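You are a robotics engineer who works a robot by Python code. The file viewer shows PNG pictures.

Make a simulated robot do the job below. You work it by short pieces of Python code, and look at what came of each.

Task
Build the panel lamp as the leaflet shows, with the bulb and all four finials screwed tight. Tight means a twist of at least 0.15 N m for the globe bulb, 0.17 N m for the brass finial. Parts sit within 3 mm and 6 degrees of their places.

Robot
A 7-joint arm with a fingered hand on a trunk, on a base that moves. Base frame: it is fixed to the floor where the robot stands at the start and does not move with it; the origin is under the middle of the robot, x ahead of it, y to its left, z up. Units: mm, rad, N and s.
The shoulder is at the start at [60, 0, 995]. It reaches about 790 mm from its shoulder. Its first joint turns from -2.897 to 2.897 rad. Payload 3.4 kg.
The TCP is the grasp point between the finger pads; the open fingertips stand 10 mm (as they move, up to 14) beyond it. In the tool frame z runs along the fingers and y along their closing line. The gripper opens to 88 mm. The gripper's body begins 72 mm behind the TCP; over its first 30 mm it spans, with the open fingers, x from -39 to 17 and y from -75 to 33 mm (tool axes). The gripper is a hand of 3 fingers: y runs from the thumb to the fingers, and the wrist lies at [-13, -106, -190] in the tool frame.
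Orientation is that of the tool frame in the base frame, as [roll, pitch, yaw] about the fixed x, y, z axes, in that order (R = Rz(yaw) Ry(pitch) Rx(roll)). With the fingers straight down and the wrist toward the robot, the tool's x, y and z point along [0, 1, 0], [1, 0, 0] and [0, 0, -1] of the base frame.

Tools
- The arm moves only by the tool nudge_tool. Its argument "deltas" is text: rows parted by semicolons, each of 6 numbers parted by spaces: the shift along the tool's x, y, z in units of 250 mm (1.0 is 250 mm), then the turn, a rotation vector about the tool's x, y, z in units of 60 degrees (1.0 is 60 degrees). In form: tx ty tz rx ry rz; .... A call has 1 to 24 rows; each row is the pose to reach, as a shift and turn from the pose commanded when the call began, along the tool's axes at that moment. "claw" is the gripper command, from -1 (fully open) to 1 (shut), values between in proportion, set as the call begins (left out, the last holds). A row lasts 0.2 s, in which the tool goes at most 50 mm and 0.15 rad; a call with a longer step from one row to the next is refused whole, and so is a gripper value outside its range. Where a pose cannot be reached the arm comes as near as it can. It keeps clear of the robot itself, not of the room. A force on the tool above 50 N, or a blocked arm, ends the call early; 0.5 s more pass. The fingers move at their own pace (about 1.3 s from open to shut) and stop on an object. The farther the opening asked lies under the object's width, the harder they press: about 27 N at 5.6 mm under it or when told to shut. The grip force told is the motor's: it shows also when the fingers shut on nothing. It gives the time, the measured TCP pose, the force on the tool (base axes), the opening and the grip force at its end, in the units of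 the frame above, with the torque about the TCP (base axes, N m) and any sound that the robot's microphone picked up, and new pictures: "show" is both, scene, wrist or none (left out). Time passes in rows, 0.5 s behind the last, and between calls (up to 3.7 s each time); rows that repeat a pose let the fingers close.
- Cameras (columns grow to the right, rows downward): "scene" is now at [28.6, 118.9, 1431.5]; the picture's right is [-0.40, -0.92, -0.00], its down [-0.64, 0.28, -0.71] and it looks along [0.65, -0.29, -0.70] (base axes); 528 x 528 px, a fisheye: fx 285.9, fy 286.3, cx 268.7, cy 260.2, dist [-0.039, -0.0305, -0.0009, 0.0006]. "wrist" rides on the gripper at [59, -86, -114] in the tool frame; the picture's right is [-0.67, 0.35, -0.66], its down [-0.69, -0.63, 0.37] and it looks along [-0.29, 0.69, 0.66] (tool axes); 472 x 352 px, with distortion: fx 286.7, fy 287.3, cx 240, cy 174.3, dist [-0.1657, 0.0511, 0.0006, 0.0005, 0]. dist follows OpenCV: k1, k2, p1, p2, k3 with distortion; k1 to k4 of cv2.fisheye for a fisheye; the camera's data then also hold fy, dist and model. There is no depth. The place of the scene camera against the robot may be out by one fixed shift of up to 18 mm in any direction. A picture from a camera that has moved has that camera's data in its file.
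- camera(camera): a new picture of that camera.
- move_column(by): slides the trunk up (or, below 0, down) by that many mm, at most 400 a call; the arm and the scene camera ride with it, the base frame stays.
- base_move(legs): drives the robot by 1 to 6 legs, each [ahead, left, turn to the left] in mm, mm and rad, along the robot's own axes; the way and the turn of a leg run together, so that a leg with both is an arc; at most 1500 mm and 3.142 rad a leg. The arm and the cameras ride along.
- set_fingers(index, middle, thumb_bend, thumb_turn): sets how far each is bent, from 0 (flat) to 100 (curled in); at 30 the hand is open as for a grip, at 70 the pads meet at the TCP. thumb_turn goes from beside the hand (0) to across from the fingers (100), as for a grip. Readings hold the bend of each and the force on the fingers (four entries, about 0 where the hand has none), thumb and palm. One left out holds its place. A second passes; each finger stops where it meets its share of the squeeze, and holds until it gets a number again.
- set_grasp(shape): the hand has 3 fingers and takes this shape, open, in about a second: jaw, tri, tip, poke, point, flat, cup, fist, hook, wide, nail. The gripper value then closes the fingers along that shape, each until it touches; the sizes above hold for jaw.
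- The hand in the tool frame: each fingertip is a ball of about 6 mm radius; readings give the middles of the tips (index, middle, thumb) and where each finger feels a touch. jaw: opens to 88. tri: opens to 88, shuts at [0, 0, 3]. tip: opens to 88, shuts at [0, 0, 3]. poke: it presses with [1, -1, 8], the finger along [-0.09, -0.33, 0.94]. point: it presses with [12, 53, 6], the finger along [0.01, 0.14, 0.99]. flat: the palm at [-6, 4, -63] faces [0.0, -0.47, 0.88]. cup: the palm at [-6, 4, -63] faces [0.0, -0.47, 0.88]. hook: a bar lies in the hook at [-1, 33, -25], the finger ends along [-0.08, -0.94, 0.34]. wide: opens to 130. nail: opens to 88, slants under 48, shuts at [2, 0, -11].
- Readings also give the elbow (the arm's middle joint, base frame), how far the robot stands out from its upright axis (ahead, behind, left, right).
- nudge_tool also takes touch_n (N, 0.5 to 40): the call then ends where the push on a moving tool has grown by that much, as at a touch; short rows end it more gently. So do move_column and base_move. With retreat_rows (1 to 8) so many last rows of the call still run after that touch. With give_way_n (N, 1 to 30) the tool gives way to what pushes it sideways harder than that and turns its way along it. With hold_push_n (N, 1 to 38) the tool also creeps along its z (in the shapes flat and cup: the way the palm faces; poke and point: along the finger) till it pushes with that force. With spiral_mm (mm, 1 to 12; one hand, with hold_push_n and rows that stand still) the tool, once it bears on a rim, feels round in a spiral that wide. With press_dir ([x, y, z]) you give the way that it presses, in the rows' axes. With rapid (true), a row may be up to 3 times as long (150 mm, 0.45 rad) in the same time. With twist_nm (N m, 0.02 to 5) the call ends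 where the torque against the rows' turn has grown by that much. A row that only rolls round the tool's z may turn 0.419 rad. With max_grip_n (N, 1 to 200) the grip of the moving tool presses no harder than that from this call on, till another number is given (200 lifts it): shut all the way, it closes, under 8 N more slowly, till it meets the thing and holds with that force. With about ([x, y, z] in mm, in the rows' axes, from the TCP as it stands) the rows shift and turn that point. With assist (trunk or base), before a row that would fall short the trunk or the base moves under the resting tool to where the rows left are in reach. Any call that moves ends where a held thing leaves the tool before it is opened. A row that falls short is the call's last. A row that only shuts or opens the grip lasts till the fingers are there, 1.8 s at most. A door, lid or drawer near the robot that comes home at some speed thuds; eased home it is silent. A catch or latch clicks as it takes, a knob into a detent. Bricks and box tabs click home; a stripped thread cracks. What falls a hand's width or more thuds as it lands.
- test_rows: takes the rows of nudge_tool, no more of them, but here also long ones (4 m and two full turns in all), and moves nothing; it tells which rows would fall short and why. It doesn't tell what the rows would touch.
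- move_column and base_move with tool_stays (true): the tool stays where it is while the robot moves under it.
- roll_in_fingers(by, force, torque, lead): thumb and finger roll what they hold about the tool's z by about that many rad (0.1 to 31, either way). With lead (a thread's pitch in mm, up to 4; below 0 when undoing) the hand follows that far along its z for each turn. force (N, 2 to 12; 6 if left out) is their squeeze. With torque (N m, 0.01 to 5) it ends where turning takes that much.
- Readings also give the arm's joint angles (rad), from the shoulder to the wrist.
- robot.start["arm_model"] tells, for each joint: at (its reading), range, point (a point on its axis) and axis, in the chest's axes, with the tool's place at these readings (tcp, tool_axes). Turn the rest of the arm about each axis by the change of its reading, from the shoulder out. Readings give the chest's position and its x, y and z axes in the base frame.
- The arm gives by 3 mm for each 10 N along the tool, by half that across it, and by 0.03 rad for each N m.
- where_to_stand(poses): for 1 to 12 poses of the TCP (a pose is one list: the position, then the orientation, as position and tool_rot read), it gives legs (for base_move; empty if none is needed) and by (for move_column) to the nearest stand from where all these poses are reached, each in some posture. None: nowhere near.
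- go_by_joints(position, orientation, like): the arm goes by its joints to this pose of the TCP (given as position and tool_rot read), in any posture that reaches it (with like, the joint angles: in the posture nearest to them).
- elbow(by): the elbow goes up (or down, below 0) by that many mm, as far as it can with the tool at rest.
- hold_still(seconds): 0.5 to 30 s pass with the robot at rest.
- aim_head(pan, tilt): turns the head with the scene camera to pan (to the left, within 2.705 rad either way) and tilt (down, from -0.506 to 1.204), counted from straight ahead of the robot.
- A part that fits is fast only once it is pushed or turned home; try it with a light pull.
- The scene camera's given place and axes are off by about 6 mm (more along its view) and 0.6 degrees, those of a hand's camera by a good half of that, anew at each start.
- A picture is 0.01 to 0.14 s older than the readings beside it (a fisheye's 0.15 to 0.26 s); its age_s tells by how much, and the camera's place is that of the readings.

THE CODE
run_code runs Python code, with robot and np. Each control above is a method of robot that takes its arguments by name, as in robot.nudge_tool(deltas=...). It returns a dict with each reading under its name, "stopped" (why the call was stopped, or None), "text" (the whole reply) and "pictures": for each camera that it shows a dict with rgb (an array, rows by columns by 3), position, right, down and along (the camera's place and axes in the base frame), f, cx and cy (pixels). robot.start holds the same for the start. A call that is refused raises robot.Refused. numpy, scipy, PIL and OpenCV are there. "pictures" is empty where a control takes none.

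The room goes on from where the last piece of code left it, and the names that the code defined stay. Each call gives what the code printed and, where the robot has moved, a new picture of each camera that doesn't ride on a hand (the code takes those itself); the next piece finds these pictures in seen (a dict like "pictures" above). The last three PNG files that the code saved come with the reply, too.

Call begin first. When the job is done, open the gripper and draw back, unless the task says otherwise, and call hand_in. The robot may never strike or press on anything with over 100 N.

Request:
begin()

```text
The code runs in /workdir/runs/start0.
clock: 0.0
position: [123.2, -247.5, 1082.7]
tool_rot: [3.139, 0.0, 1.572]
force: [0.1, -0.2, -0.9]
moment: [-0.03, -0.01, -0.01]
grip_width: 87.5
gripper_force: 0.0
shape: jaw
bend: [30.0, 30.0, 30.0, 97.0]
finger forces: [0.0, 0.0, 0.1, 0.1, 0.0, 0.0]
fingertips: [[5.2, 49.7, 1.8], [-8.7, 49.9, 2.8], [0.6, -49.9, 0.9]]
joint angles: [0.778, -0.454, -0.691, 1.93, 0.358, 1.478, -1.449]
elbow: [-21.2, 50.1, 1242.0]
trunk travel left (down, up): [-468.0, 122.0]
robot x, y, heading: [1.4, 1.7, -0.002]
stands out: [245.0, 245.0, 240.0, 299.0]
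chest position: [-0.6, 0.0, 994.7]
chest axes: [[1.0, 0.0, 0.0011], [0.0, 1.0, -0.0003], [-0.0011, 0.0003, 1.0]]
head pan, tilt: [-0.412, 0.78]
at 0 s; pictures: scene
```

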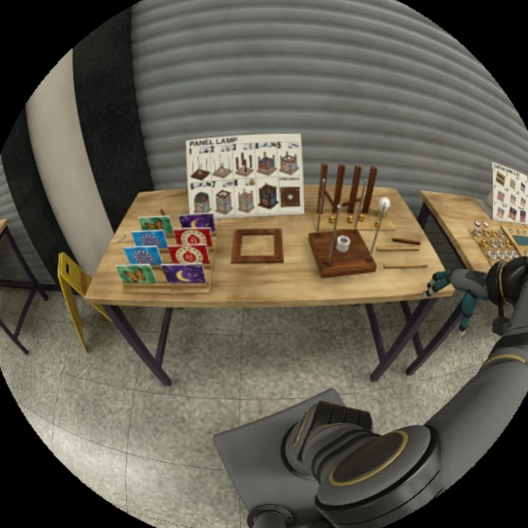

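```python
import numpy as np, cv2, json, os, time
from PIL import Image
print(os.getcwd())
s=robot.start
for k,v in s.items():
    if k!='pictures': print(k, v)
for k,v in s['pictures'].items():
    print(k, {a:(b if a!='rgb' else b.shape) for a,b in v.items()})
im=s['pictures']['scene']['rgb']
Image.fromarray(im[110:330,70:470]).resize((1600,880),Image.LANCZOS).save('a.png')
print([m for m in dir(robot) if not m.startswith('_')])
```

```text
/workdir/runs/start0
stopped None
text clock: 0.0
position: [123.2, -247.5, 1082.7]
tool_rot: [3.139, 0.0, 1.572]
force: [0.1, -0.2, -0.9]
moment: [-0.03, -0.01, -0.01]
grip_width: 87.5
gripper_force: 0.0
shape: jaw
bend: [30.0, 30.0, 30.0, 97.0]
finger forces: [0.0, 0.0, 0.1, 0.1, 0.0, 0.0]
fingertips: [[5.2, 49.7, 1.8], [-8.7, 49.9, 2.8], [0.6, -49.9, 0.9]]
joint angles: [0.778, -0.454, -0.691, 1.93, 0.358, 1.478, -1.449]
elbow: [-21.2, 50.1, 1242.0]
trunk travel left (down, up): [-468.0, 122.0]
robot x, y, heading: [1.4, 1.7, -0.002]
stands out: [245.0, 245.0, 240.0, 299.0]
chest position: [-0.6, 0.0, 994.7]
chest axes: [[1.0, 0.0, 0.0011], [0.0, 1.0, -0.0003], [-0.0011, 0.0003, 1.0]]
head pan, tilt: [-0.412, 0.78]
clock 0.0
position [123.2, -247.5, 1082.7]
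tool_rot [3.139, 0.0, 1.572]
force [0.1, -0.2, -0.9]
moment [-0.03, -0.01, -0.01]
grip_width 87.5
gripper_force 0.0
shape jaw
bend [30.0, 30.0, 30.0, 97.0]
finger forces [0.0, 0.0, 0.1, 0.1, 0.0, 0.0]
fingertips [[5.2, 49.7, 1.8], [-8.7, 49.9, 2.8], [0.6, -49.9, 0.9]]
joint angles [0.778, -0.454, -0.691, 1.93, 0.358, 1.478, -1.449]
elbow [-21.2, 50.1, 1242.0]
trunk travel left (down, up) [-468.0, 122.0]
robot x, y, heading [1.4, 1.7, -0.002]
stands out [245.0, 245.0, 240.0, 299.0]
chest position [-0.6, 0.0, 994.7]
chest axes [[1.0, 0.0, 0.0011], [0.0, 1.0, -0.0003], [-0.0011, 0.0003, 1.0]]
head pan, tilt [-0.412, 0.78]
arm_model {'at': [0.77807, -0.45361, -0.69098, 1.93086, 0.35709, 1.47812, -1.4481], 'range': [[-2.86234, 2.86234], [-1.46608, 2.05949], [-2.56563, 2.56563], [0.03491, 2.56563], [-2.86234, 2.86234], [-2.00713, 2.00713], [-3.00197, 3.00197]], 'point': [[60.9, -0.3, -153.2], [61.1, -0.3, 0.3], [36.8, 23.7, 70.5], [-18.4, 47.5, 246.0], [-12.6, -52.2, 278.8], [19.8, -260.9, 278.6], [61.8, -260.9, 222.6]], 'axis': [[-0.0011, 0.0003, -1.0], [0.7019, 0.7123, -0.0005], [-0.3112, 0.3073, 0.8993], [0.9492, 0.1467, 0.2783], [0.1531, -0.9882, -0.0011], [0.7932, 0.1222, 0.5966], [0.601, 0.0002, -0.7992]], 'slides': [False, False, False, False, False, False, False], 'tcp': [125.5, -248.2, 88.7], 'tool_axes': [[0.0, 1.0, 0.0003], [1.0, 0.0, -0.001], [-0.001, 0.0003, -1.0]]}
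scene {'position': array([  28.6,  118.9, 1431.5]), 'right': array([-4.011e-01, -9.161e-01, -2.000e-04]), 'down': array([-0.644 ,  0.2821, -0.7111]), 'along': array([ 0.6515, -0.2851, -0.7031]), 'f': 285.9, 'cx': 268.7, 'cy': 260.2, 'fy': 286.3, 'dist': array([-0.039 , -0.0305, -0.0009,  0.0006]), 'model': 'fisheye', 'age_s': 0.19, 'rgb': (528, 528, 3)}
wrist {'position': array([  37.6, -189.7, 1196.7]), 'right': array([ 0.3482, -0.6692,  0.6564]), 'down': array([-0.6283, -0.6863, -0.3664]), 'along': array([ 0.6956, -0.2848, -0.6595]), 'f': 286.7, 'cx': 240.0, 'cy': 174.3, 'fy': 287.3, 'dist': array([-0.1657,  0.0511,  0.0006,  0.0005,  0.    ]), 'model': 'radial', 'age_s': 0.028, 'rgb': (352, 472, 3)}
['Refused', 'start']
at 0 s; pictures: a.png
```

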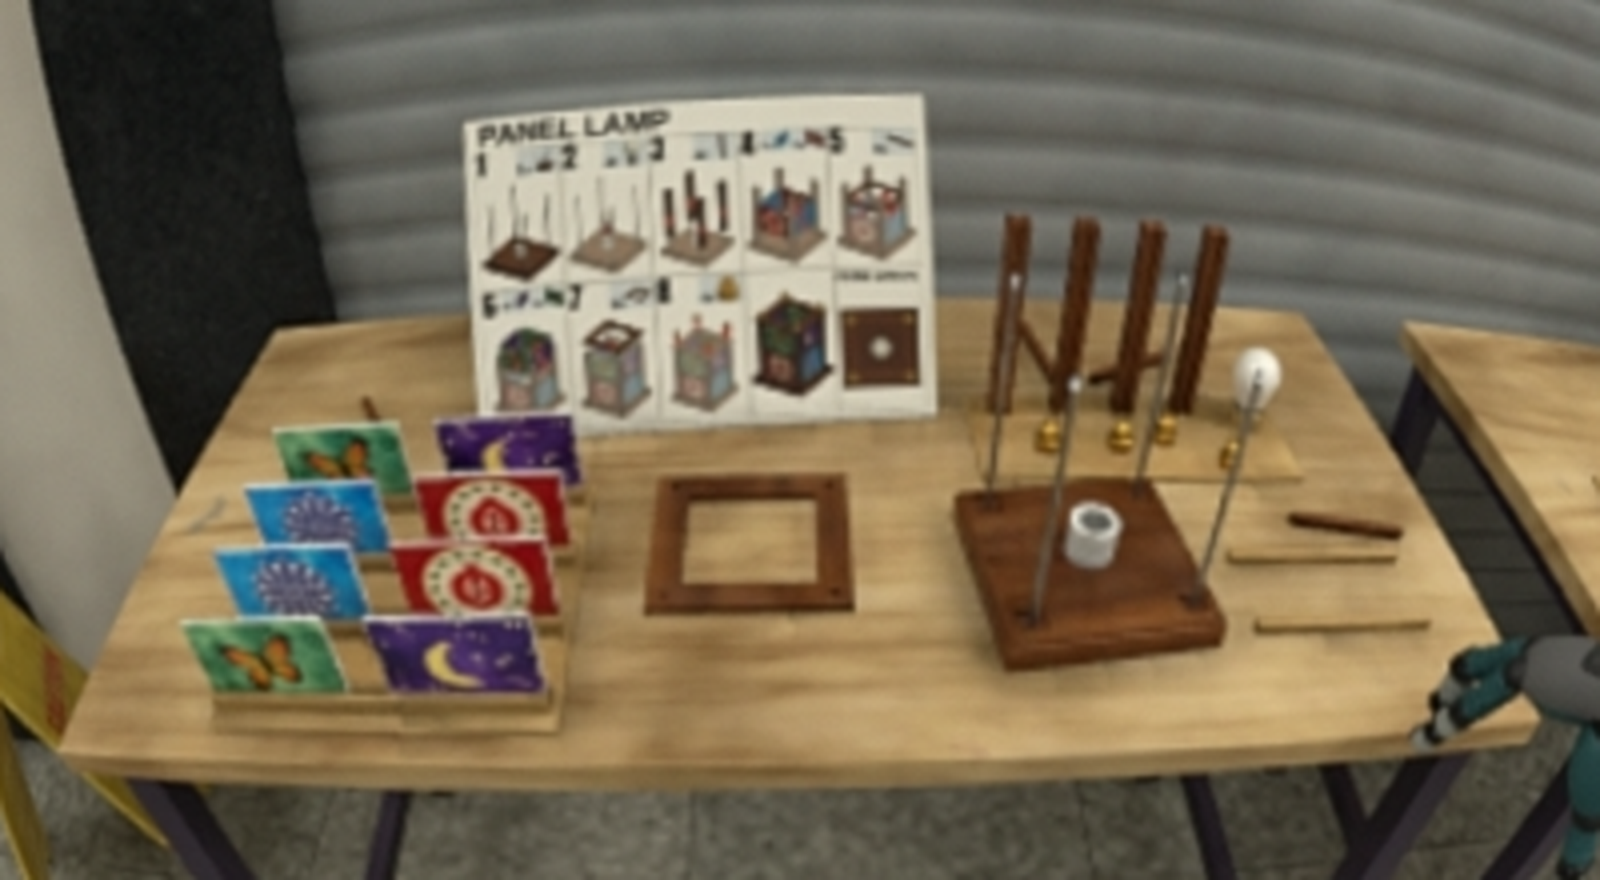

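```python
from scipy.spatial.transform import Rotation as Rot
from scipy.optimize import least_squares
np.set_printoptions(precision=2,suppress=True,linewidth=160)
def camR(p): 
    M=np.array([p['right'],p['down'],p['along']]).T
    u,_,vt=np.linalg.svd(M); return u@vt
def Kmat(p): return np.array([[p['f'],0,p['cx']],[0,p['fy'],p['cy']],[0,0,1.]])
def rays(p,uv):
    uv=np.array(uv,float).reshape(-1,1,2)
    if p['model']=='fisheye':
        n=cv2.fisheye.undistortPoints(uv,Kmat(p),np.array(p['dist'],float).reshape(4,1)).reshape(-1,2)
    else:
        n=cv2.undistortPointsIter(uv,Kmat(p),np.array(p['dist'],float),None,None,(3,50,1e-9)).reshape(-1,2)
    d=np.c_[n,np.ones(len(n))]@camR(p).T
    return d/np.linalg.norm(d,axis=1)[:,None]
def proj(p,X):
    X=np.array(X,float).reshape(-1,3)
    c=(X-np.array(p['position']))@camR(p)
    k=p['dist']
    if p['model']=='fisheye':
        r=np.hypot(c[:,0],c[:,1])+1e-12; th=np.arctan2(r,c[:,2])
        td=th*(1+k[0]*th**2+k[1]*th**4+k[2]*th**6+k[3]*th**8)
        x=c[:,0]/r*td; y=c[:,1]/r*td
    else:
        a=c[:,0]/c[:,2]; b=c[:,1]/c[:,2]; r2=a*a+b*b
        f=1+k[0]*r2+k[1]*r2*r2+k[4]*r2**3
        x=a*f+2*k[2]*a*b+k[3]*(r2+2*a*a); y=b*f+k[2]*(r2+2*b*b)+2*k[3]*a*b
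        bad=c[:,2]<=1; x[bad]=1e3; y[bad]=1e3
    return np.c_[p['f']*x+p['cx'],p['fy']*y+p['cy']]
def onz(p,uv,z):
    d=rays(p,uv); o=np.array(p['position'])
    return o+d*((z-o[2])/d[:,2])[:,None]
def tri(obs):
    A=np.zeros((3,3));b=np.zeros(3)
    for p,uv in obs:
        d=rays(p,uv)[0];M=np.eye(3)-np.outer(d,d);A+=M;b+=M@np.array(p['position'])
    X=np.linalg.solve(A,b)
    return X,[np.round(proj(p,X)[0]-np.array(uv),1) for p,uv in obs]
def show(p,name='a.png',box=None,k=3,grid=True,pts=None,lines=None,gamma=1.0,ret=False):
    im=p['rgb'] if isinstance(p,dict) else p
    if box is None: box=(0,0,im.shape[1],im.shape[0])
    x0,y0,x1,y1=[int(v) for v in box]
    x0=max(x0,0);y0=max(y0,0);x1=min(x1,im.shape[1]);y1=min(y1,im.shape[0])
    c=cv2.resize(np.ascontiguousarray(im[y0:y1,x0:x1]),None,fx=k,fy=k,interpolation=cv2.INTER_CUBIC)
    if gamma!=1: c=(255*(c/255.)**gamma).astype(np.uint8)
    T=lambda u,v:(int(round((u-x0+0.5)*k-0.5)),int(round((v-y0+0.5)*k-0.5)))
    if grid:
        st=50 if k<4 else (20 if k<8 else 10)
        for u in range(-(-x0//st)*st,x1,st):
            a=T(u,y0)[0]; cv2.line(c,(a,0),(a,8),(255,255,0),1); cv2.putText(c,str(u),(a+2,18),0,0.4,(255,255,0),1)
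        for v in range(-(-y0//st)*st,y1,st):
            a=T(x0,v)[1]; cv2.line(c,(0,a),(8,a),(255,255,0),1); cv2.putText(c,str(v),(10,a+4),0,0.4,(255,255,0),1)
    if pts is not None:
        for u,v in np.array(pts).reshape(-1,2):
            if abs(u)<3000 and abs(v)<3000: cv2.drawMarker(c,T(u,v),(0,255,0),cv2.MARKER_CROSS,9,1)
    if lines is not None:
        for L in lines:
            L=np.array(L)
            if np.abs(L).max()<3000:
                cv2.polylines(c,[np.array([T(u,v) for u,v in L],np.int32)],False,(0,255,255),1,cv2.LINE_AA)
    if ret: return c
    Image.fromarray(c).save(name)
s0=robot.start['pictures']['scene']
for z in (700,750,800):
    print(z, onz(s0,[[86,298],[454,292],[139,192],[396,188],[343,243],[258,246],[165,260]],z))
show(robot.start['pictures']['wrist'],'a.png',k=2)
```

```text
700 [[  797.87   538.34   700.  ]
 [  256.52  -767.11   700.  ]
 [ 1487.44   265.86   700.  ]
 [  949.23 -1071.34   700.  ]
 [  676.76  -488.21   700.  ]
 [  793.77  -171.14   700.  ]
 [  866.97   186.11   700.  ]]
750 [[ 745.29  509.67  750.  ]
 [ 240.94 -706.55  750.  ]
 [1387.72  255.82  750.  ]
 [ 886.3  -989.98  750.  ]
 [ 632.45 -446.72  750.  ]
 [ 741.47 -151.32  750.  ]
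 [ 809.66  181.52  750.  ]]
800 [[ 692.71  481.    800.  ]
 [ 225.36 -645.99  800.  ]
 [1288.01  245.77  800.  ]
 [ 823.37 -908.62  800.  ]
 [ 588.15 -405.22  800.  ]
 [ 689.17 -131.49  800.  ]
 [ 752.36  176.92  800.  ]]
at 0 s; pictures: a.png
```

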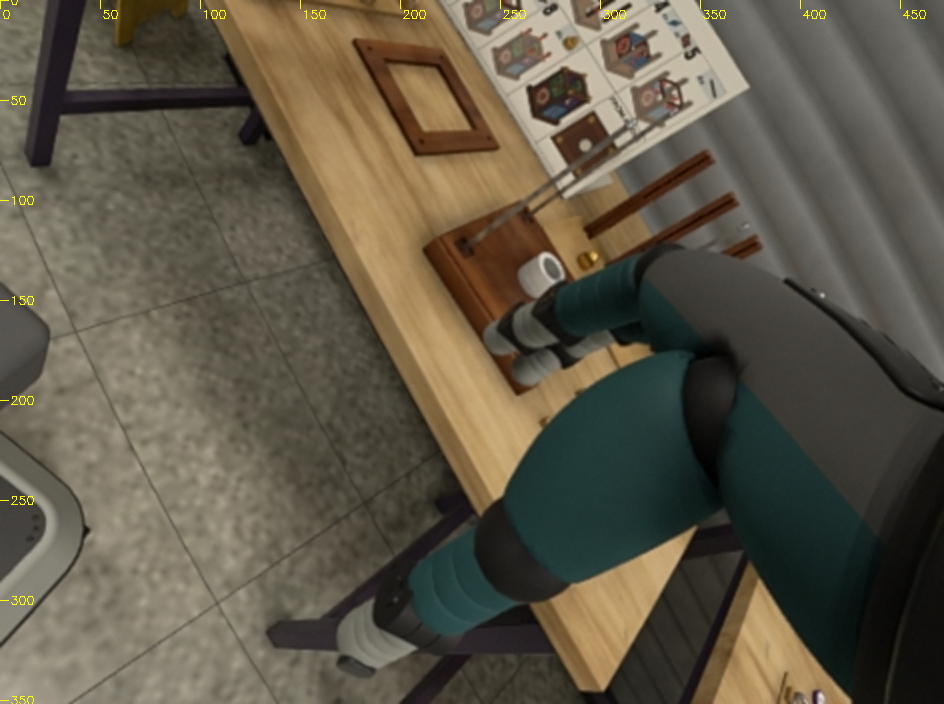

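```python
w0=robot.start['pictures']['wrist']
for a,b in [((235,229),(221.5,22.5)),((281.5,228),(248.5,74)),((283,261),(208.5,76.5)),((231,261.5),(177.5,20)),((343,239.5),(274,135)),((453.5,291),(301,345)),((301,133.5),(374,43.5)),((304,213),(283,98))]:
    print(tri([(s0,a),(w0,b)]))
show(s0,'a.png',box=(300,140,460,310),k=6)
show(s0,'b.png',box=(70,180,230,320),k=6)
```

```text
(array([776.39, -84.34, 829.84]), [array([ 0.5, -1.3]), array([-1.8,  0.3])])
(array([ 722.56, -233.51,  820.85]), [array([ 0.1, -0.3]), array([-0.4,  0.1])])
(array([ 578.15, -170.06,  819.63]), [array([ 0.3, -0.9]), array([-1.3,  0.3])])
(array([643.57, -24.78, 817.35]), [array([ 0.3, -1.2]), array([-1.7,  0.3])])
(array([ 535.6 , -352.86,  875.28]), [array([ 0.1, -0.1]), array([-0.2,  0. ])])
(array([ 219.99, -611.56,  833.46]), [array([ 0.5, -0.7]), array([-1.6, -0.3])])
(array([ 914.24, -400.37, 1082.9 ]), [array([ 0.3, -0.4]), array([-0.8, -0. ])])
(array([ 765.25, -347.42,  828.38]), [array([ 0.5, -0.9]), array([-1.3,  0.1])])
at 0 s; pictures: a.png, b.png
```

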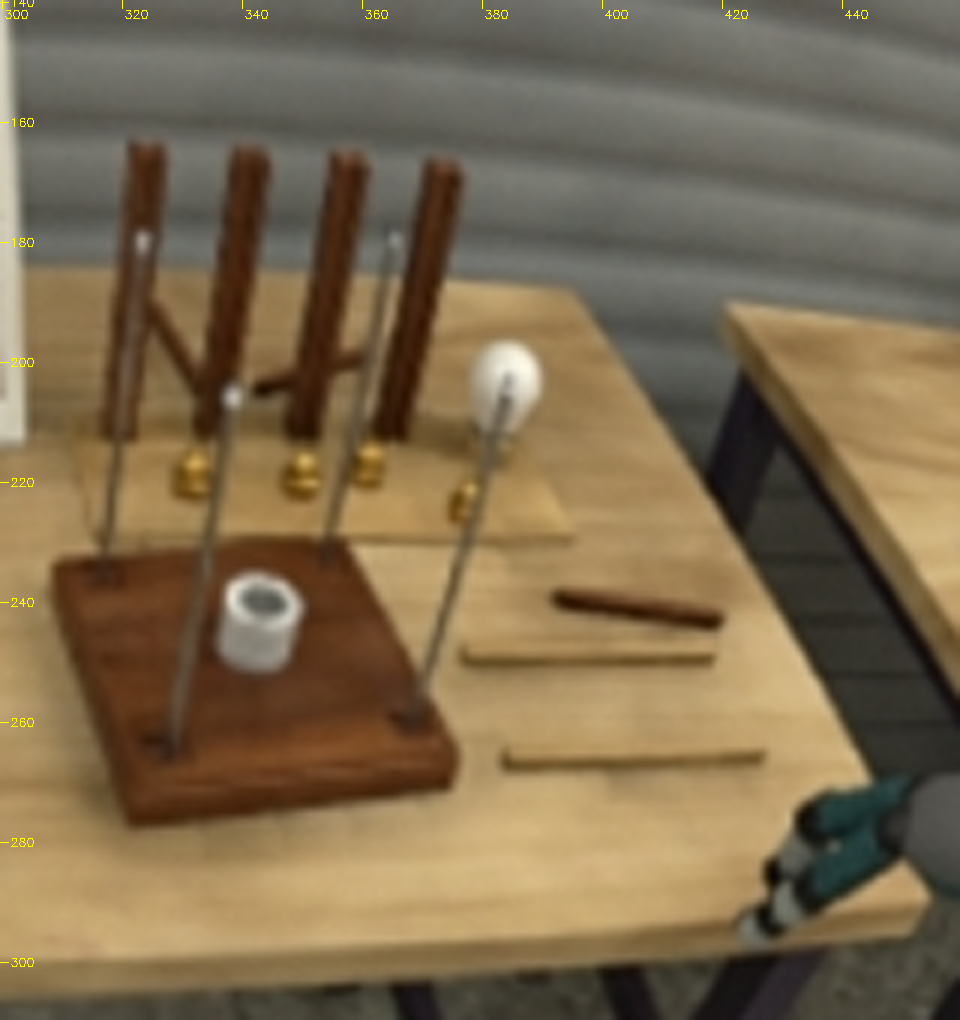

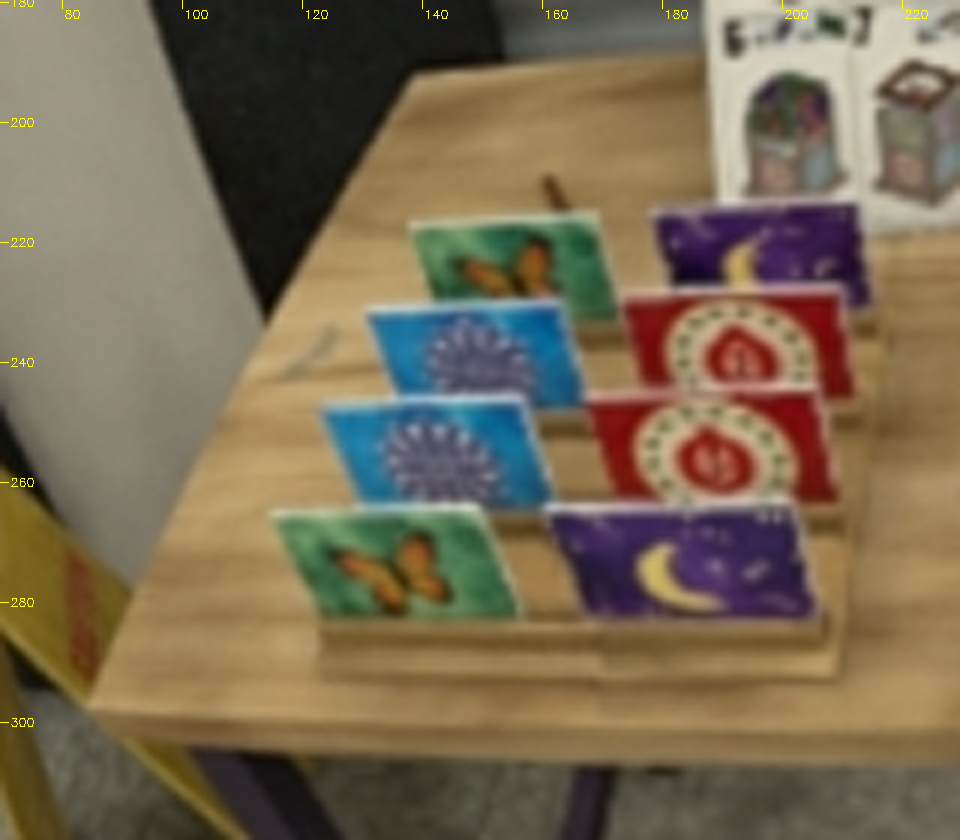

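```python
P=onz(s0,[[86,298],[453.5,291]],818); d=P[0]-P[1]; H=np.arctan2(d[1],d[0])-np.pi/2; print(P,H)
H=-0.394
RT=Rot.from_euler('z',H).as_matrix()   # table frame -> base frame
def pT(p):
    q=dict(p)
    for k in ('position','right','down','along'): q[k]=RT.T@np.array(p[k],float)
    return q
class S: pass
st=S(); st.log=[]
def upd(r):
    st.r=r
    if 'position' in r:
        st.p=RT.T@np.array(r['position'],float)
        st.R=RT.T@Rot.from_euler('xyz',r['tool_rot']).as_matrix()
        st.F=RT.T@np.array(r['force'],float); st.M=RT.T@np.array(r['moment'],float)
        st.q=np.array(r['joint angles']); st.w=r['grip_width']
    st.pics={k:pT(v) for k,v in r.get('pictures',{}).items()}
    st.log.append(r.get('text'))
    return r
def brief(tag=''):
    r=st.r
    print(tag,'p',st.p.round(1),'z',st.R[:,2].round(3),'y',st.R[:,1].round(3),'F',st.F.round(1),'M',st.M.round(2),'w',st.w,'gf',r.get('gripper_force'),'stop',r.get('stopped'))
r=upd(robot.base_move(legs=[[0,0,H],[110,60,0]]))
print(r['text'])
s1=st.pics['scene']
r=upd(robot.aim_head(pan=0,tilt=0.75)); s2=st.pics['scene']; print(s2['position'])
```

```text
[[ 673.78  470.68  818.  ]
 [ 223.78 -625.7   818.  ]] -0.38947051690724255
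clock: 2.7
position: [143.4, -263.2, 1083.5]
tool_rot: [3.14, 0.001, 1.177]
force: [0.6, -0.4, 1.3]
moment: [-0.01, 0.0, -0.01]
grip_width: 87.6
gripper_force: 0.1
shape: jaw
bend: [30.0, 30.0, 30.0, 97.0]
finger forces: [0.0, 0.0, 0.0, 0.0, 0.0, 0.1]
fingertips: [[5.2, 49.7, 1.8], [-8.7, 49.9, 2.8], [0.6, -49.9, 0.9]]
joint angles: [0.778, -0.454, -0.693, 1.932, 0.358, 1.478, -1.45]
elbow: [125.3, 64.7, 1239.8]
trunk travel left (down, up): [-468.0, 122.0]
robot x, y, heading: [121.9, 13.6, -0.393]
stands out: [270.0, 280.0, 273.0, 299.0]
chest position: [124.3, 13.6, 994.9]
chest axes: [[0.9236, -0.3834, 0.0009], [0.3834, 0.9236, -0.0004], [-0.0007, 0.0007, 1.0]]
head pan, tilt: [-0.412, 0.78]
[ 147.69  218.11 1434.5 ]
at 4 s; pictures: scene
```

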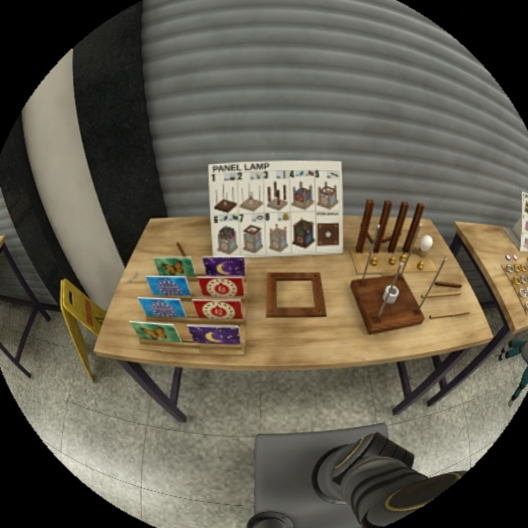

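```python
s0T=pT(s0)
def fmt(rows): return '; '.join(' '.join('%.5f'%v for v in r) for r in rows)
def mkrows(wps,step=45.,astep=0.13,p0=None,R0=None,n=None):
    """wps: list of (p,R) table frame -> rows relative to (p0,R0)"""
    p0=st.p if p0 is None else p0; R0=st.R if R0 is None else R0
    rows=[];pa,Ra=p0,R0
    for p,R in wps:
        p=np.array(p,float)
        rv=Rot.from_matrix(Ra.T@R).as_rotvec()
        k=n or max(1,int(np.ceil(np.linalg.norm(p-pa)/step-1e-6)),int(np.ceil(np.linalg.norm(rv)/astep-1e-6)))
        for i in range(1,k+1):
            pi=pa+(p-pa)*i/k; Ri=Ra@Rot.from_rotvec(rv*i/k).as_matrix()
            rows.append(np.r_[R0.T@(pi-p0)/250., Rot.from_matrix(R0.T@Ri).as_rotvec()/(np.pi/3)])
        pa,Ra=p,R
    return rows
def goto(p=None,R=None,step=40.,astep=0.12,quiet=False,**kw):
    p=st.p.copy() if p is None else np.array(p,float); R=st.R.copy() if R is None else R
    while True:
        rows=mkrows([(p,R)],step,astep)
        last=len(rows)<=24
        r=upd(robot.nudge_tool(deltas=fmt(rows[:24] if last else rows[:20]),**kw))
        if last or r.get('stopped'): break
    e=np.linalg.norm(st.p-p); ea=np.linalg.norm(Rot.from_matrix(st.R.T@R).as_rotvec())
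    if not quiet or r.get('stopped') or e>3: brief('goto err %.1f %.3f'%(e,ea))
    return r
def test(wps):
    r=robot.test_rows(deltas=fmt(mkrows(wps,n=1))); return r['text']
def toB(p,R):
    return list(map(float,RT@np.array(p,float))), list(map(float,Rot.from_matrix(RT@R).as_euler('xyz')))
def snap(cam='wrist'):
    r=robot.camera(camera=cam); return pT(r['pictures'][cam])
R_DOWN=np.array([[0,1,0],[1,0,0],[0,0,-1.]]).T
def Rz(a): return Rot.from_euler('z',a).as_matrix()
def Ry(a): return Rot.from_euler('y',a).as_matrix()
def Rx(a): return Rot.from_euler('x',a).as_matrix()
# wrist camera in tool frame
R_s=Rot.from_euler('xyz',robot.start['tool_rot']).as_matrix()
CAM_R=R_s.T@camR(w0); CAM_P=R_s.T@(w0['position']-np.array(robot.start['position']))
print(CAM_R,CAM_P)
show(s2,'a.png',box=(190,150,360,270),k=7)
for a,b in [((187,140),(208.5,163.5)),((301,133.5),(341,160.5)),((304,213),(343,252))]:
    print(tri([(s0T,a),(s2,b)]))
print(onz(s2,[[95,352],[493,340],[150,219],[431,219]],818))
brief()
```

```text
[[-0.67 -0.69 -0.29]
 [ 0.35 -0.63  0.69]
 [-0.66  0.36  0.66]] [  57.9   -85.23 -114.22]
(array([1007.52,  414.51, 1066.74]), [array([-0.1,  0.1]), array([ 0.1, -0.1])])
(array([1009.28,  -19.57, 1078.3 ]), [array([ 0.1, -0.3]), array([-0.2,  0.3])])
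(array([836.41, -25.92, 828.36]), [array([ 0.3, -0.3]), array([-0.3,  0.4])])
[[ 439.65  695.66  818.  ]
 [ 437.9  -495.42  818.  ]
 [1057.46  704.73  818.  ]
 [1079.45 -507.53  818.  ]]
 p [ 233.2 -188.2 1083.5] z [ 0. -0. -1.] y [1. 0. 0.] F [ 0.  -0.9 -0.4] M [0.01 0.04 0.01] w 87.6 gf 0.0 stop None
at 4 s; pictures: a.png
```

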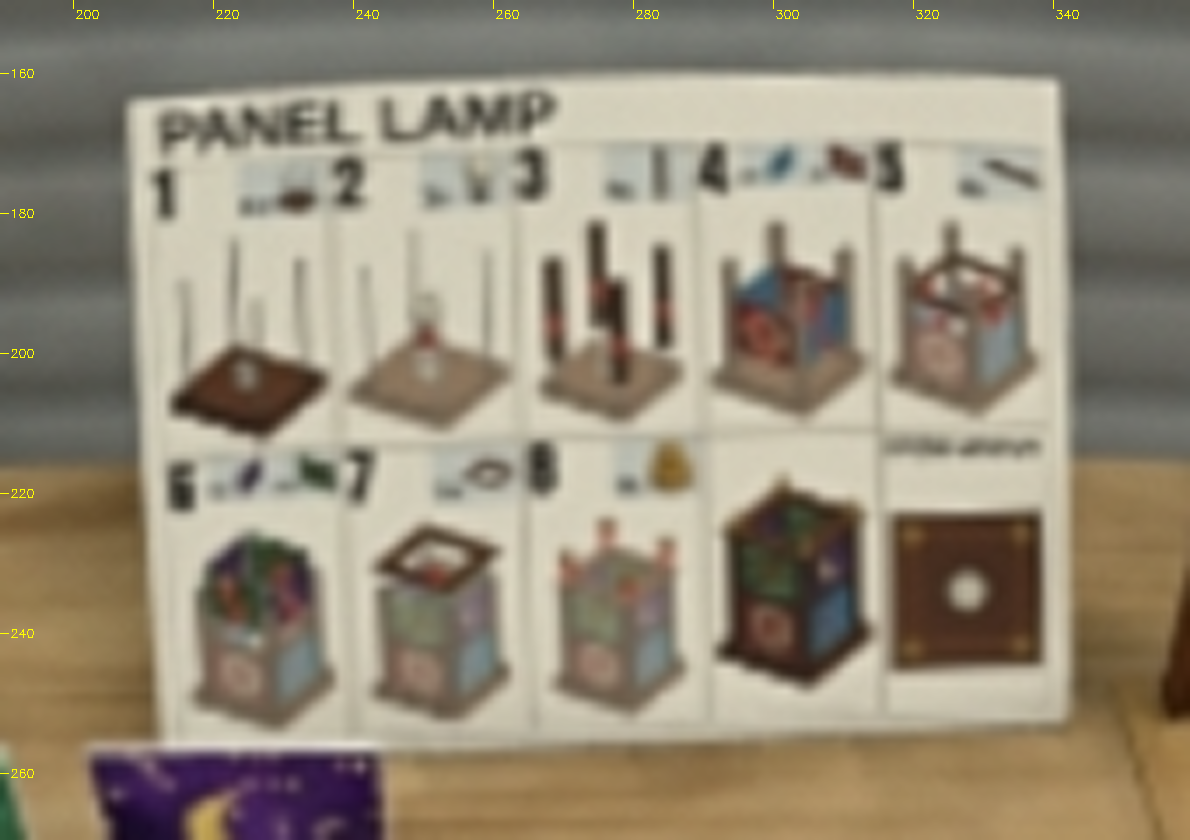

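```python
am=robot.start['arm_model']
Q0=np.array(am['at']); AP=np.array(am['point'],float); AX=np.array(am['axis'],float); AX/=np.linalg.norm(AX,axis=1)[:,None]
TCP0=np.array(am['tcp'],float); TR0=np.array(am['tool_axes'],float).T; QR=np.array(am['range'])
def fk(q):
    R=np.eye(3);t=np.zeros(3);pts=[];axs=[]
    for i in range(7):
        pts.append(R@AP[i]+t); axs.append(R@AX[i])
        Ri=Rot.from_rotvec(AX[i]*(q[i]-Q0[i])).as_matrix()
        t=R@(AP[i]-Ri@AP[i])+t; R=R@Ri
    return R@TCP0+t,R@TR0,np.array(pts),np.array(axs)
p,R,pts,axs=fk(np.zeros(7)); print(p,R,pts,axs,sep='\n')
print('j7 in tool',R.T@(pts[6]-p),R.T@axs[6],'j6',R.T@(pts[5]-p),R.T@axs[5])
r=upd(robot.aim_head(pan=-0.9,tilt=1.2)); s3=st.pics['scene']
show(s3,'a.png',k=2)
```

```text
[ 91.42  12.06 786.54]
[[-0.  -0.8  0.6]
 [ 1.  -0.  -0. ]
 [ 0.   0.6  0.8]]
[[  60.9    -0.3  -153.2 ]
 [  61.06   -0.29    0.3 ]
 [  61.13   -0.32   78.37]
 [  95.59   -0.44  260.65]
 [  61.43   -0.46  360.06]
 [  61.66   -0.44  571.26]
 [  61.72   -0.56  641.26]]
[[-0.  0. -1.]
 [-0.  1.  0.]
 [ 0. -0.  1.]
 [ 0.  1.  0.]
 [ 0. -0.  1.]
 [-0.  1.  0.]
 [ 0. -0.  1.]]
j7 in tool [ -12.66  -63.83 -133.84] [-0.   0.6  0.8] j6 [ -12.57 -105.96 -189.74] [ 1. -0. -0.]
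at 6 s; pictures: scene, a.png
```

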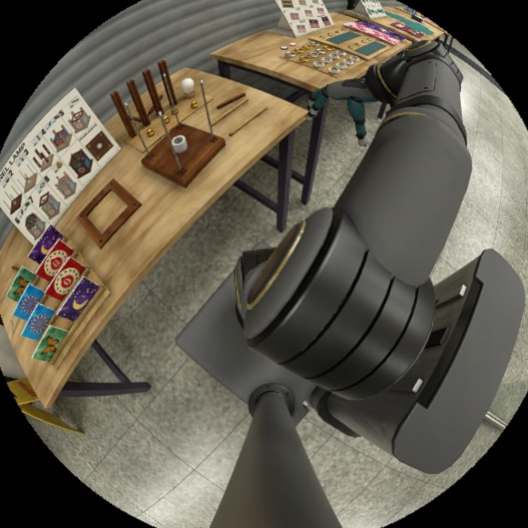

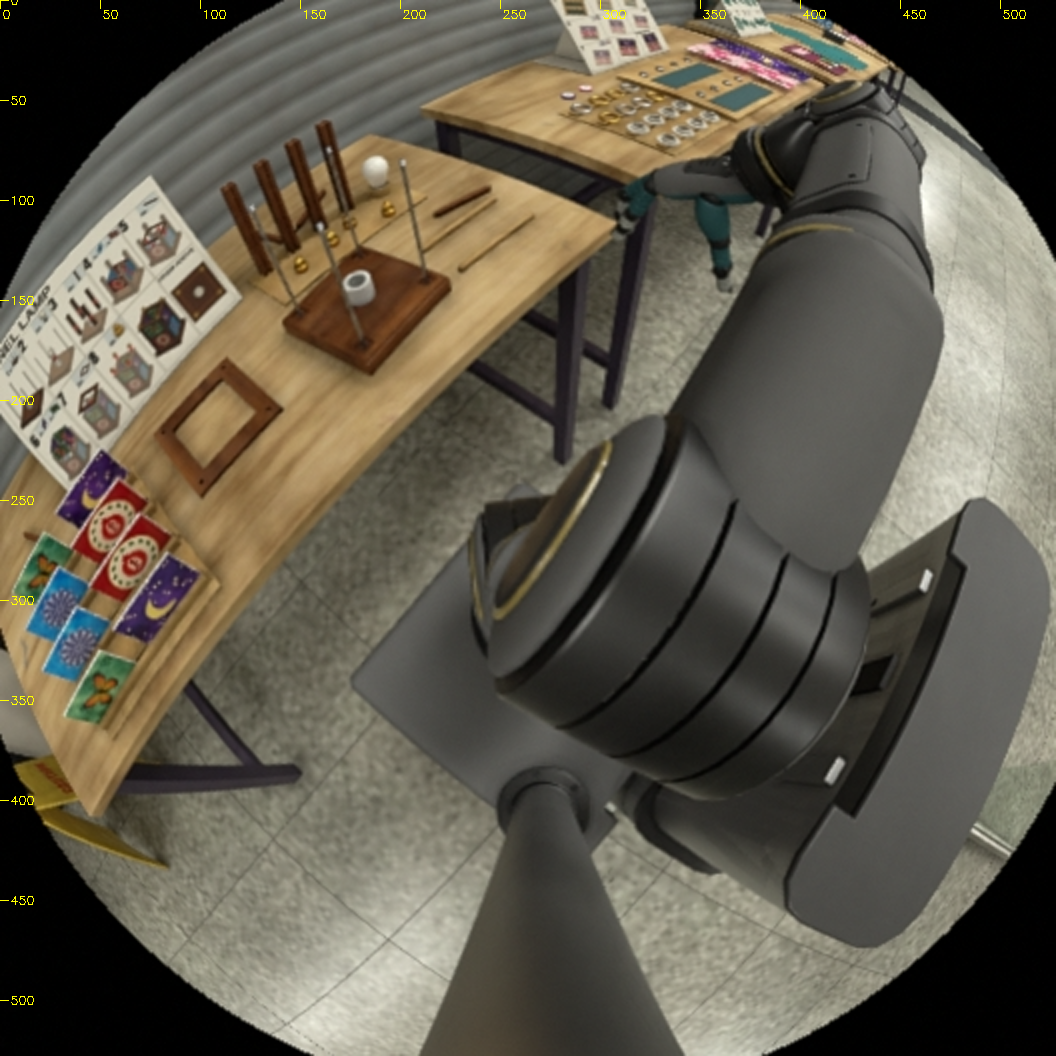

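```python
show(s0,'a.png',box=(190,360,400,528),k=5)
show(w0,'b.png',box=(0,120,100,352),k=4)
for z in (600,700,750,800,840):
    print(z,onz(s0,[[215,436],[333,389]],z), onz(s3,[[176,341],[272,402]],z)-[107.3,59.4,0])
print(tri([(s0,(333,389)),(w0,(23,166))]))
print(robot.where_to_stand(poses=[sum(toB([818,137,967],R_DOWN),[])]))
```

```text
600 [[ 209.47  206.71  600.  ]
 [ 209.15 -174.1   600.  ]] [[228.64 225.55 600.  ]
 [-90.17 183.4  600.  ]]
700 [[ 187.72  196.15  700.  ]
 [ 187.44 -138.86  700.  ]] [[197.48 210.8  700.  ]
 [-81.32 173.95 700.  ]]
750 [[ 176.84  190.87  750.  ]
 [ 176.58 -121.24  750.  ]] [[181.9  203.43 750.  ]
 [-76.9  169.22 750.  ]]
800 [[ 165.96  185.59  800.  ]
 [ 165.72 -103.63  800.  ]] [[166.31 196.06 800.  ]
 [-72.47 164.49 800.  ]]
840 [[157.26 181.36 840.  ]
 [157.04 -89.53 840.  ]] [[153.85 190.16 840.  ]
 [-68.93 160.71 840.  ]]
(array([165.46, -96.84, 823.64]), [array([-0.4, -2. ]), array([-3.9,  2.2])])
{'stopped': None, 'text': 'legs: [[150.0, 0.0, 0.0]]\nby: 0.0', 'legs': [[150.0, 0.0, 0.0]], 'by': 0.0, 'pictures': {}}
at 6 s; pictures: scene, a.png, b.png
```

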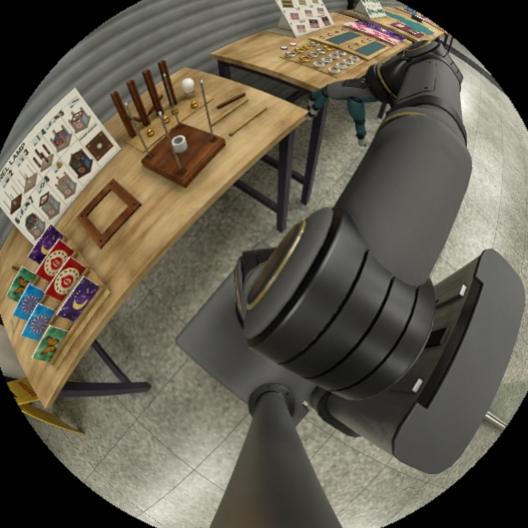

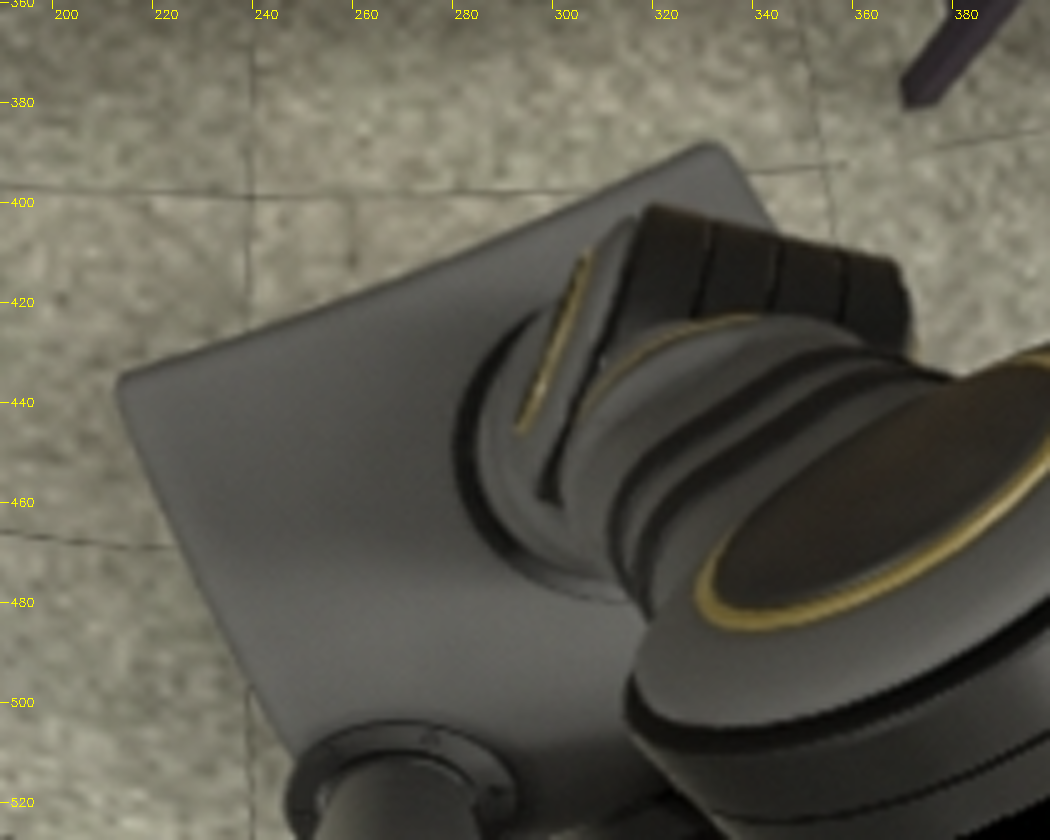

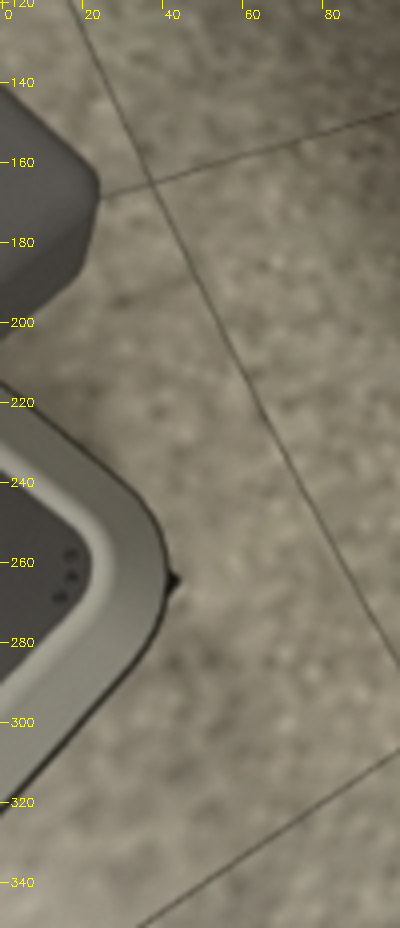

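```python
print(onz(s2,[[184,420],[396,412],[430,403]],0))
def base_xy():
    x,y,h=st.r['robot x, y, heading']; b=RT.T@np.array([x,y,0]); return b[0],b[1],h-H
def drive(u,v,hd=0.,**kw):
    x,y,h=base_xy(); d=Rz(-h)@np.array([u-x,v-y,0])
    legs=[]
    if np.hypot(d[0],d[1])>1: legs.append([float(d[0]),float(d[1]),0.])
    if abs(hd-h)>0.02: legs.append([0.,0.,float(hd-h)])
    r=upd(robot.base_move(legs=legs,**kw)); print('base',np.round(base_xy(),3),r.get('stopped')); return r
upd(robot.aim_head(pan=-0.1,tilt=0.85))
goto([400,0,1150],R_DOWN)
print(st.q, st.r['elbow'])
drive(245,130)
goto([650,137,1100],R_DOWN)
print(st.q, st.r['elbow'])
w=snap(); show(w,'a.png',k=2)
```

```text
[[ 489.17  651.21    0.  ]
 [ 493.87 -465.96    0.  ]
 [ 499.21 -698.97    0.  ]]
goto err 1.9 0.003 p [ 401.2   -1.3 1150.8] z [ 0. -0. -1.] y [1. 0. 0.] F [-0.5  0.4 -0.1] M [-0.01 -0.    0.  ] w 87.6 gf 0.0 stop None
[ 1.31 -0.78  0.31  1.97  0.77  1.54 -0.92] [209.8, 144.2, 1200.0]
base [245.67 131.16  -0.  ] None
goto err 2.6 0.004 p [ 649.4  137.  1097.5] z [-0. -0. -1.] y [ 1. -0. -0.] F [-0.6 -0.6 -0.1] M [ 0.    0.   -0.04] w 87.6 gf 0.0 stop None
[ 1.36 -0.77  0.76  1.97  0.91  1.25 -0.69] [388.2, 158.7, 1201.4]
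at 14 s; pictures: scene, a.png
```

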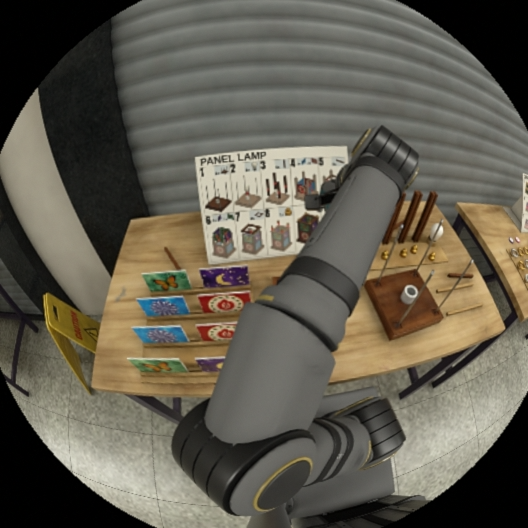

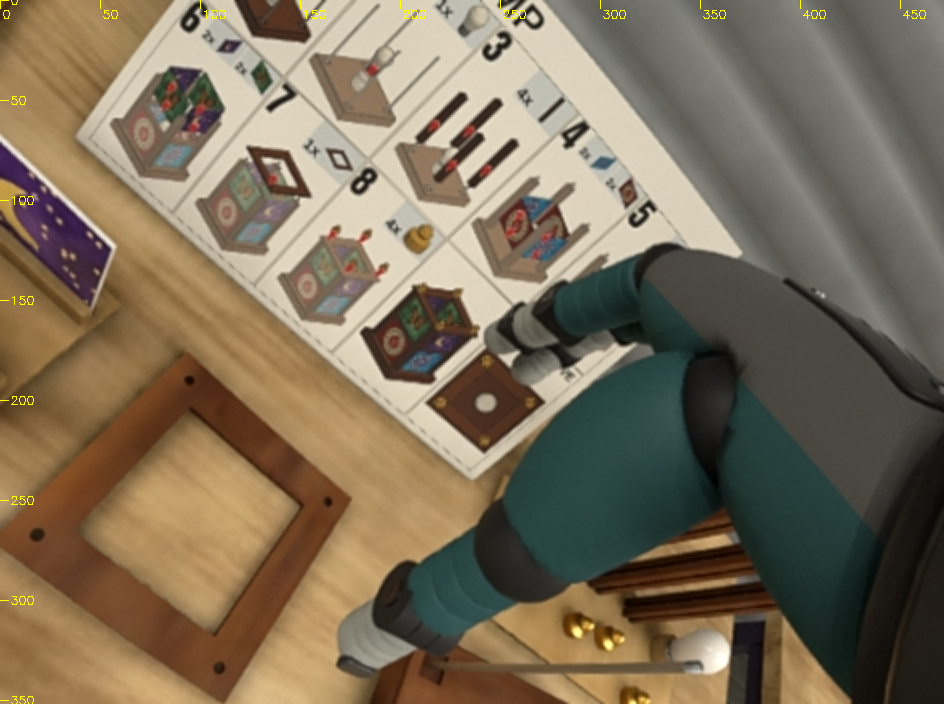

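```python
w1=w
BL=tri([(s2,(213,256.5)),(w1,(38.3,67.3))]);BR=tri([(s2,(342.5,252)),(w1,(236,238.7)),(pT(w0),(283,98))]);TRr=tri([(s2,(341,160.5)),(w1,(370.5,126)),(pT(w0),(374,43.5))])
print(BL,BR,TRr,sep='\n')
def rect(p,o,ex,ey,W,Hh,res=0.3,gamma=1):
    xs=np.arange(0,W,res);ys=np.arange(0,Hh,res)
    X=np.array(o)[None,None]+xs[None,:,None]*np.array(ex)+ys[:,None,None]*np.array(ey)
    uv=proj(p,X.reshape(-1,3)).reshape(len(ys),len(xs),2).astype(np.float32)
    c=cv2.remap(p['rgb'],uv[...,0],uv[...,1],cv2.INTER_CUBIC)
    if gamma!=1: c=(255*(c/255.)**gamma).astype(np.uint8)
    return c
ley=BR[0]-TRr[0]; LH=np.linalg.norm(ley); ley/=LH
lex=BR[0]-BL[0]; LW=np.linalg.norm(lex); lex/=LW
Lo=TRr[0]-lex*LW; ln=np.cross(ley,lex); print(LW,LH,ln)
LP=[]
goto([770,40,1040],R_DOWN); LP.append(snap())
Image.fromarray(rect(LP[-1],Lo,lex,ley,LW,LH,0.33)).save('a.png')
```

```text
(array([831.73, 399.36, 812.83]), [array([0.3, 0.3]), array([-0.1, -0.9])])
(array([843.18, -27.08, 827.54]), [array([ 0.1, -0.8]), array([0.3, 0.4]), array([-1. ,  0.1])])
(array([ 996.86,  -19.2 , 1084.55]), [array([0.8, 0. ]), array([-0.6, -0.9]), array([-0.2, -0.3])])
426.84642635386007 299.55596531902114 [-0.86 -0.01  0.51]
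goto err 1.4 0.002 p [ 769.4   40.6 1041.1] z [-0. -0. -1.] y [ 1. -0. -0.] F [-0.8 -0.1  0.6] M [0.01 0.   0.02] w 87.5 gf 0.0 stop None
at 15 s; pictures: scene, a.png
```

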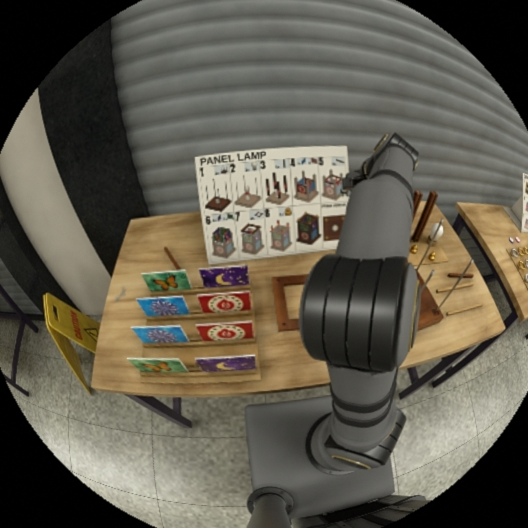

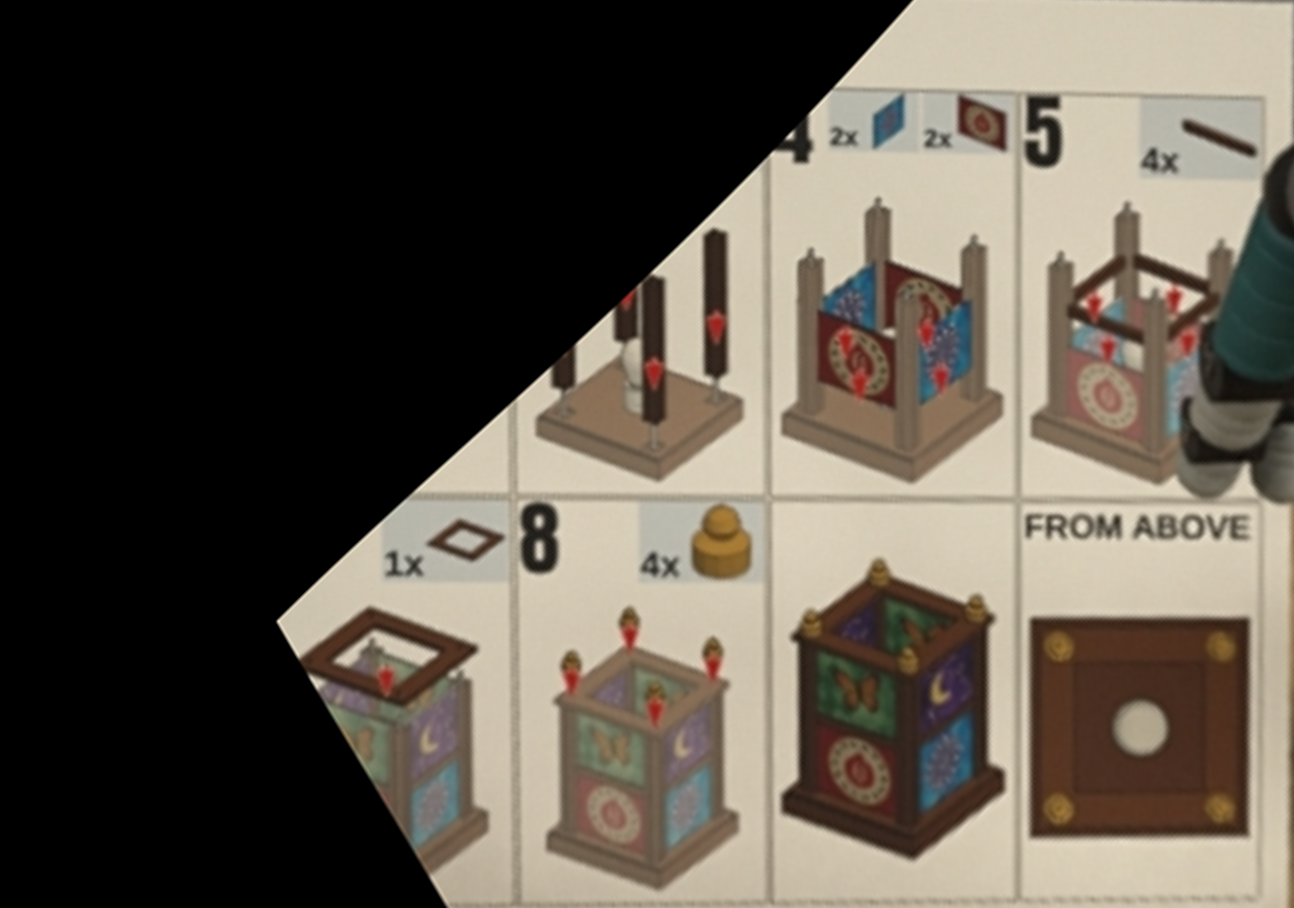

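```python
goto([815,120,1040],R_DOWN); LP.append(snap())
goto([800,260,1060],R_DOWN); LP.append(snap())
for i,n in ((1,'a'),(2,'b')):
    Image.fromarray(rect(LP[i],Lo,lex,ley,LW,LH,0.28)).save(n+'.png')
```

```text
goto err 1.4 0.005 p [ 816.   120.7 1040.7] z [ 0. -0. -1.] y [1.   0.01 0.  ] F [ 0.6 -0.2  0.1] M [0.02 0.04 0.02] w 87.5 gf 0.1 stop None
goto err 1.4 0.004 p [ 801.   260.9 1059.7] z [ 0. -0. -1.] y [1. 0. 0.] F [ 0.5 -0.3 -0.8] M [ 0.01  0.   -0.02] w 87.5 gf 0.1 stop None
at 18 s; pictures: scene, a.png, b.png
```

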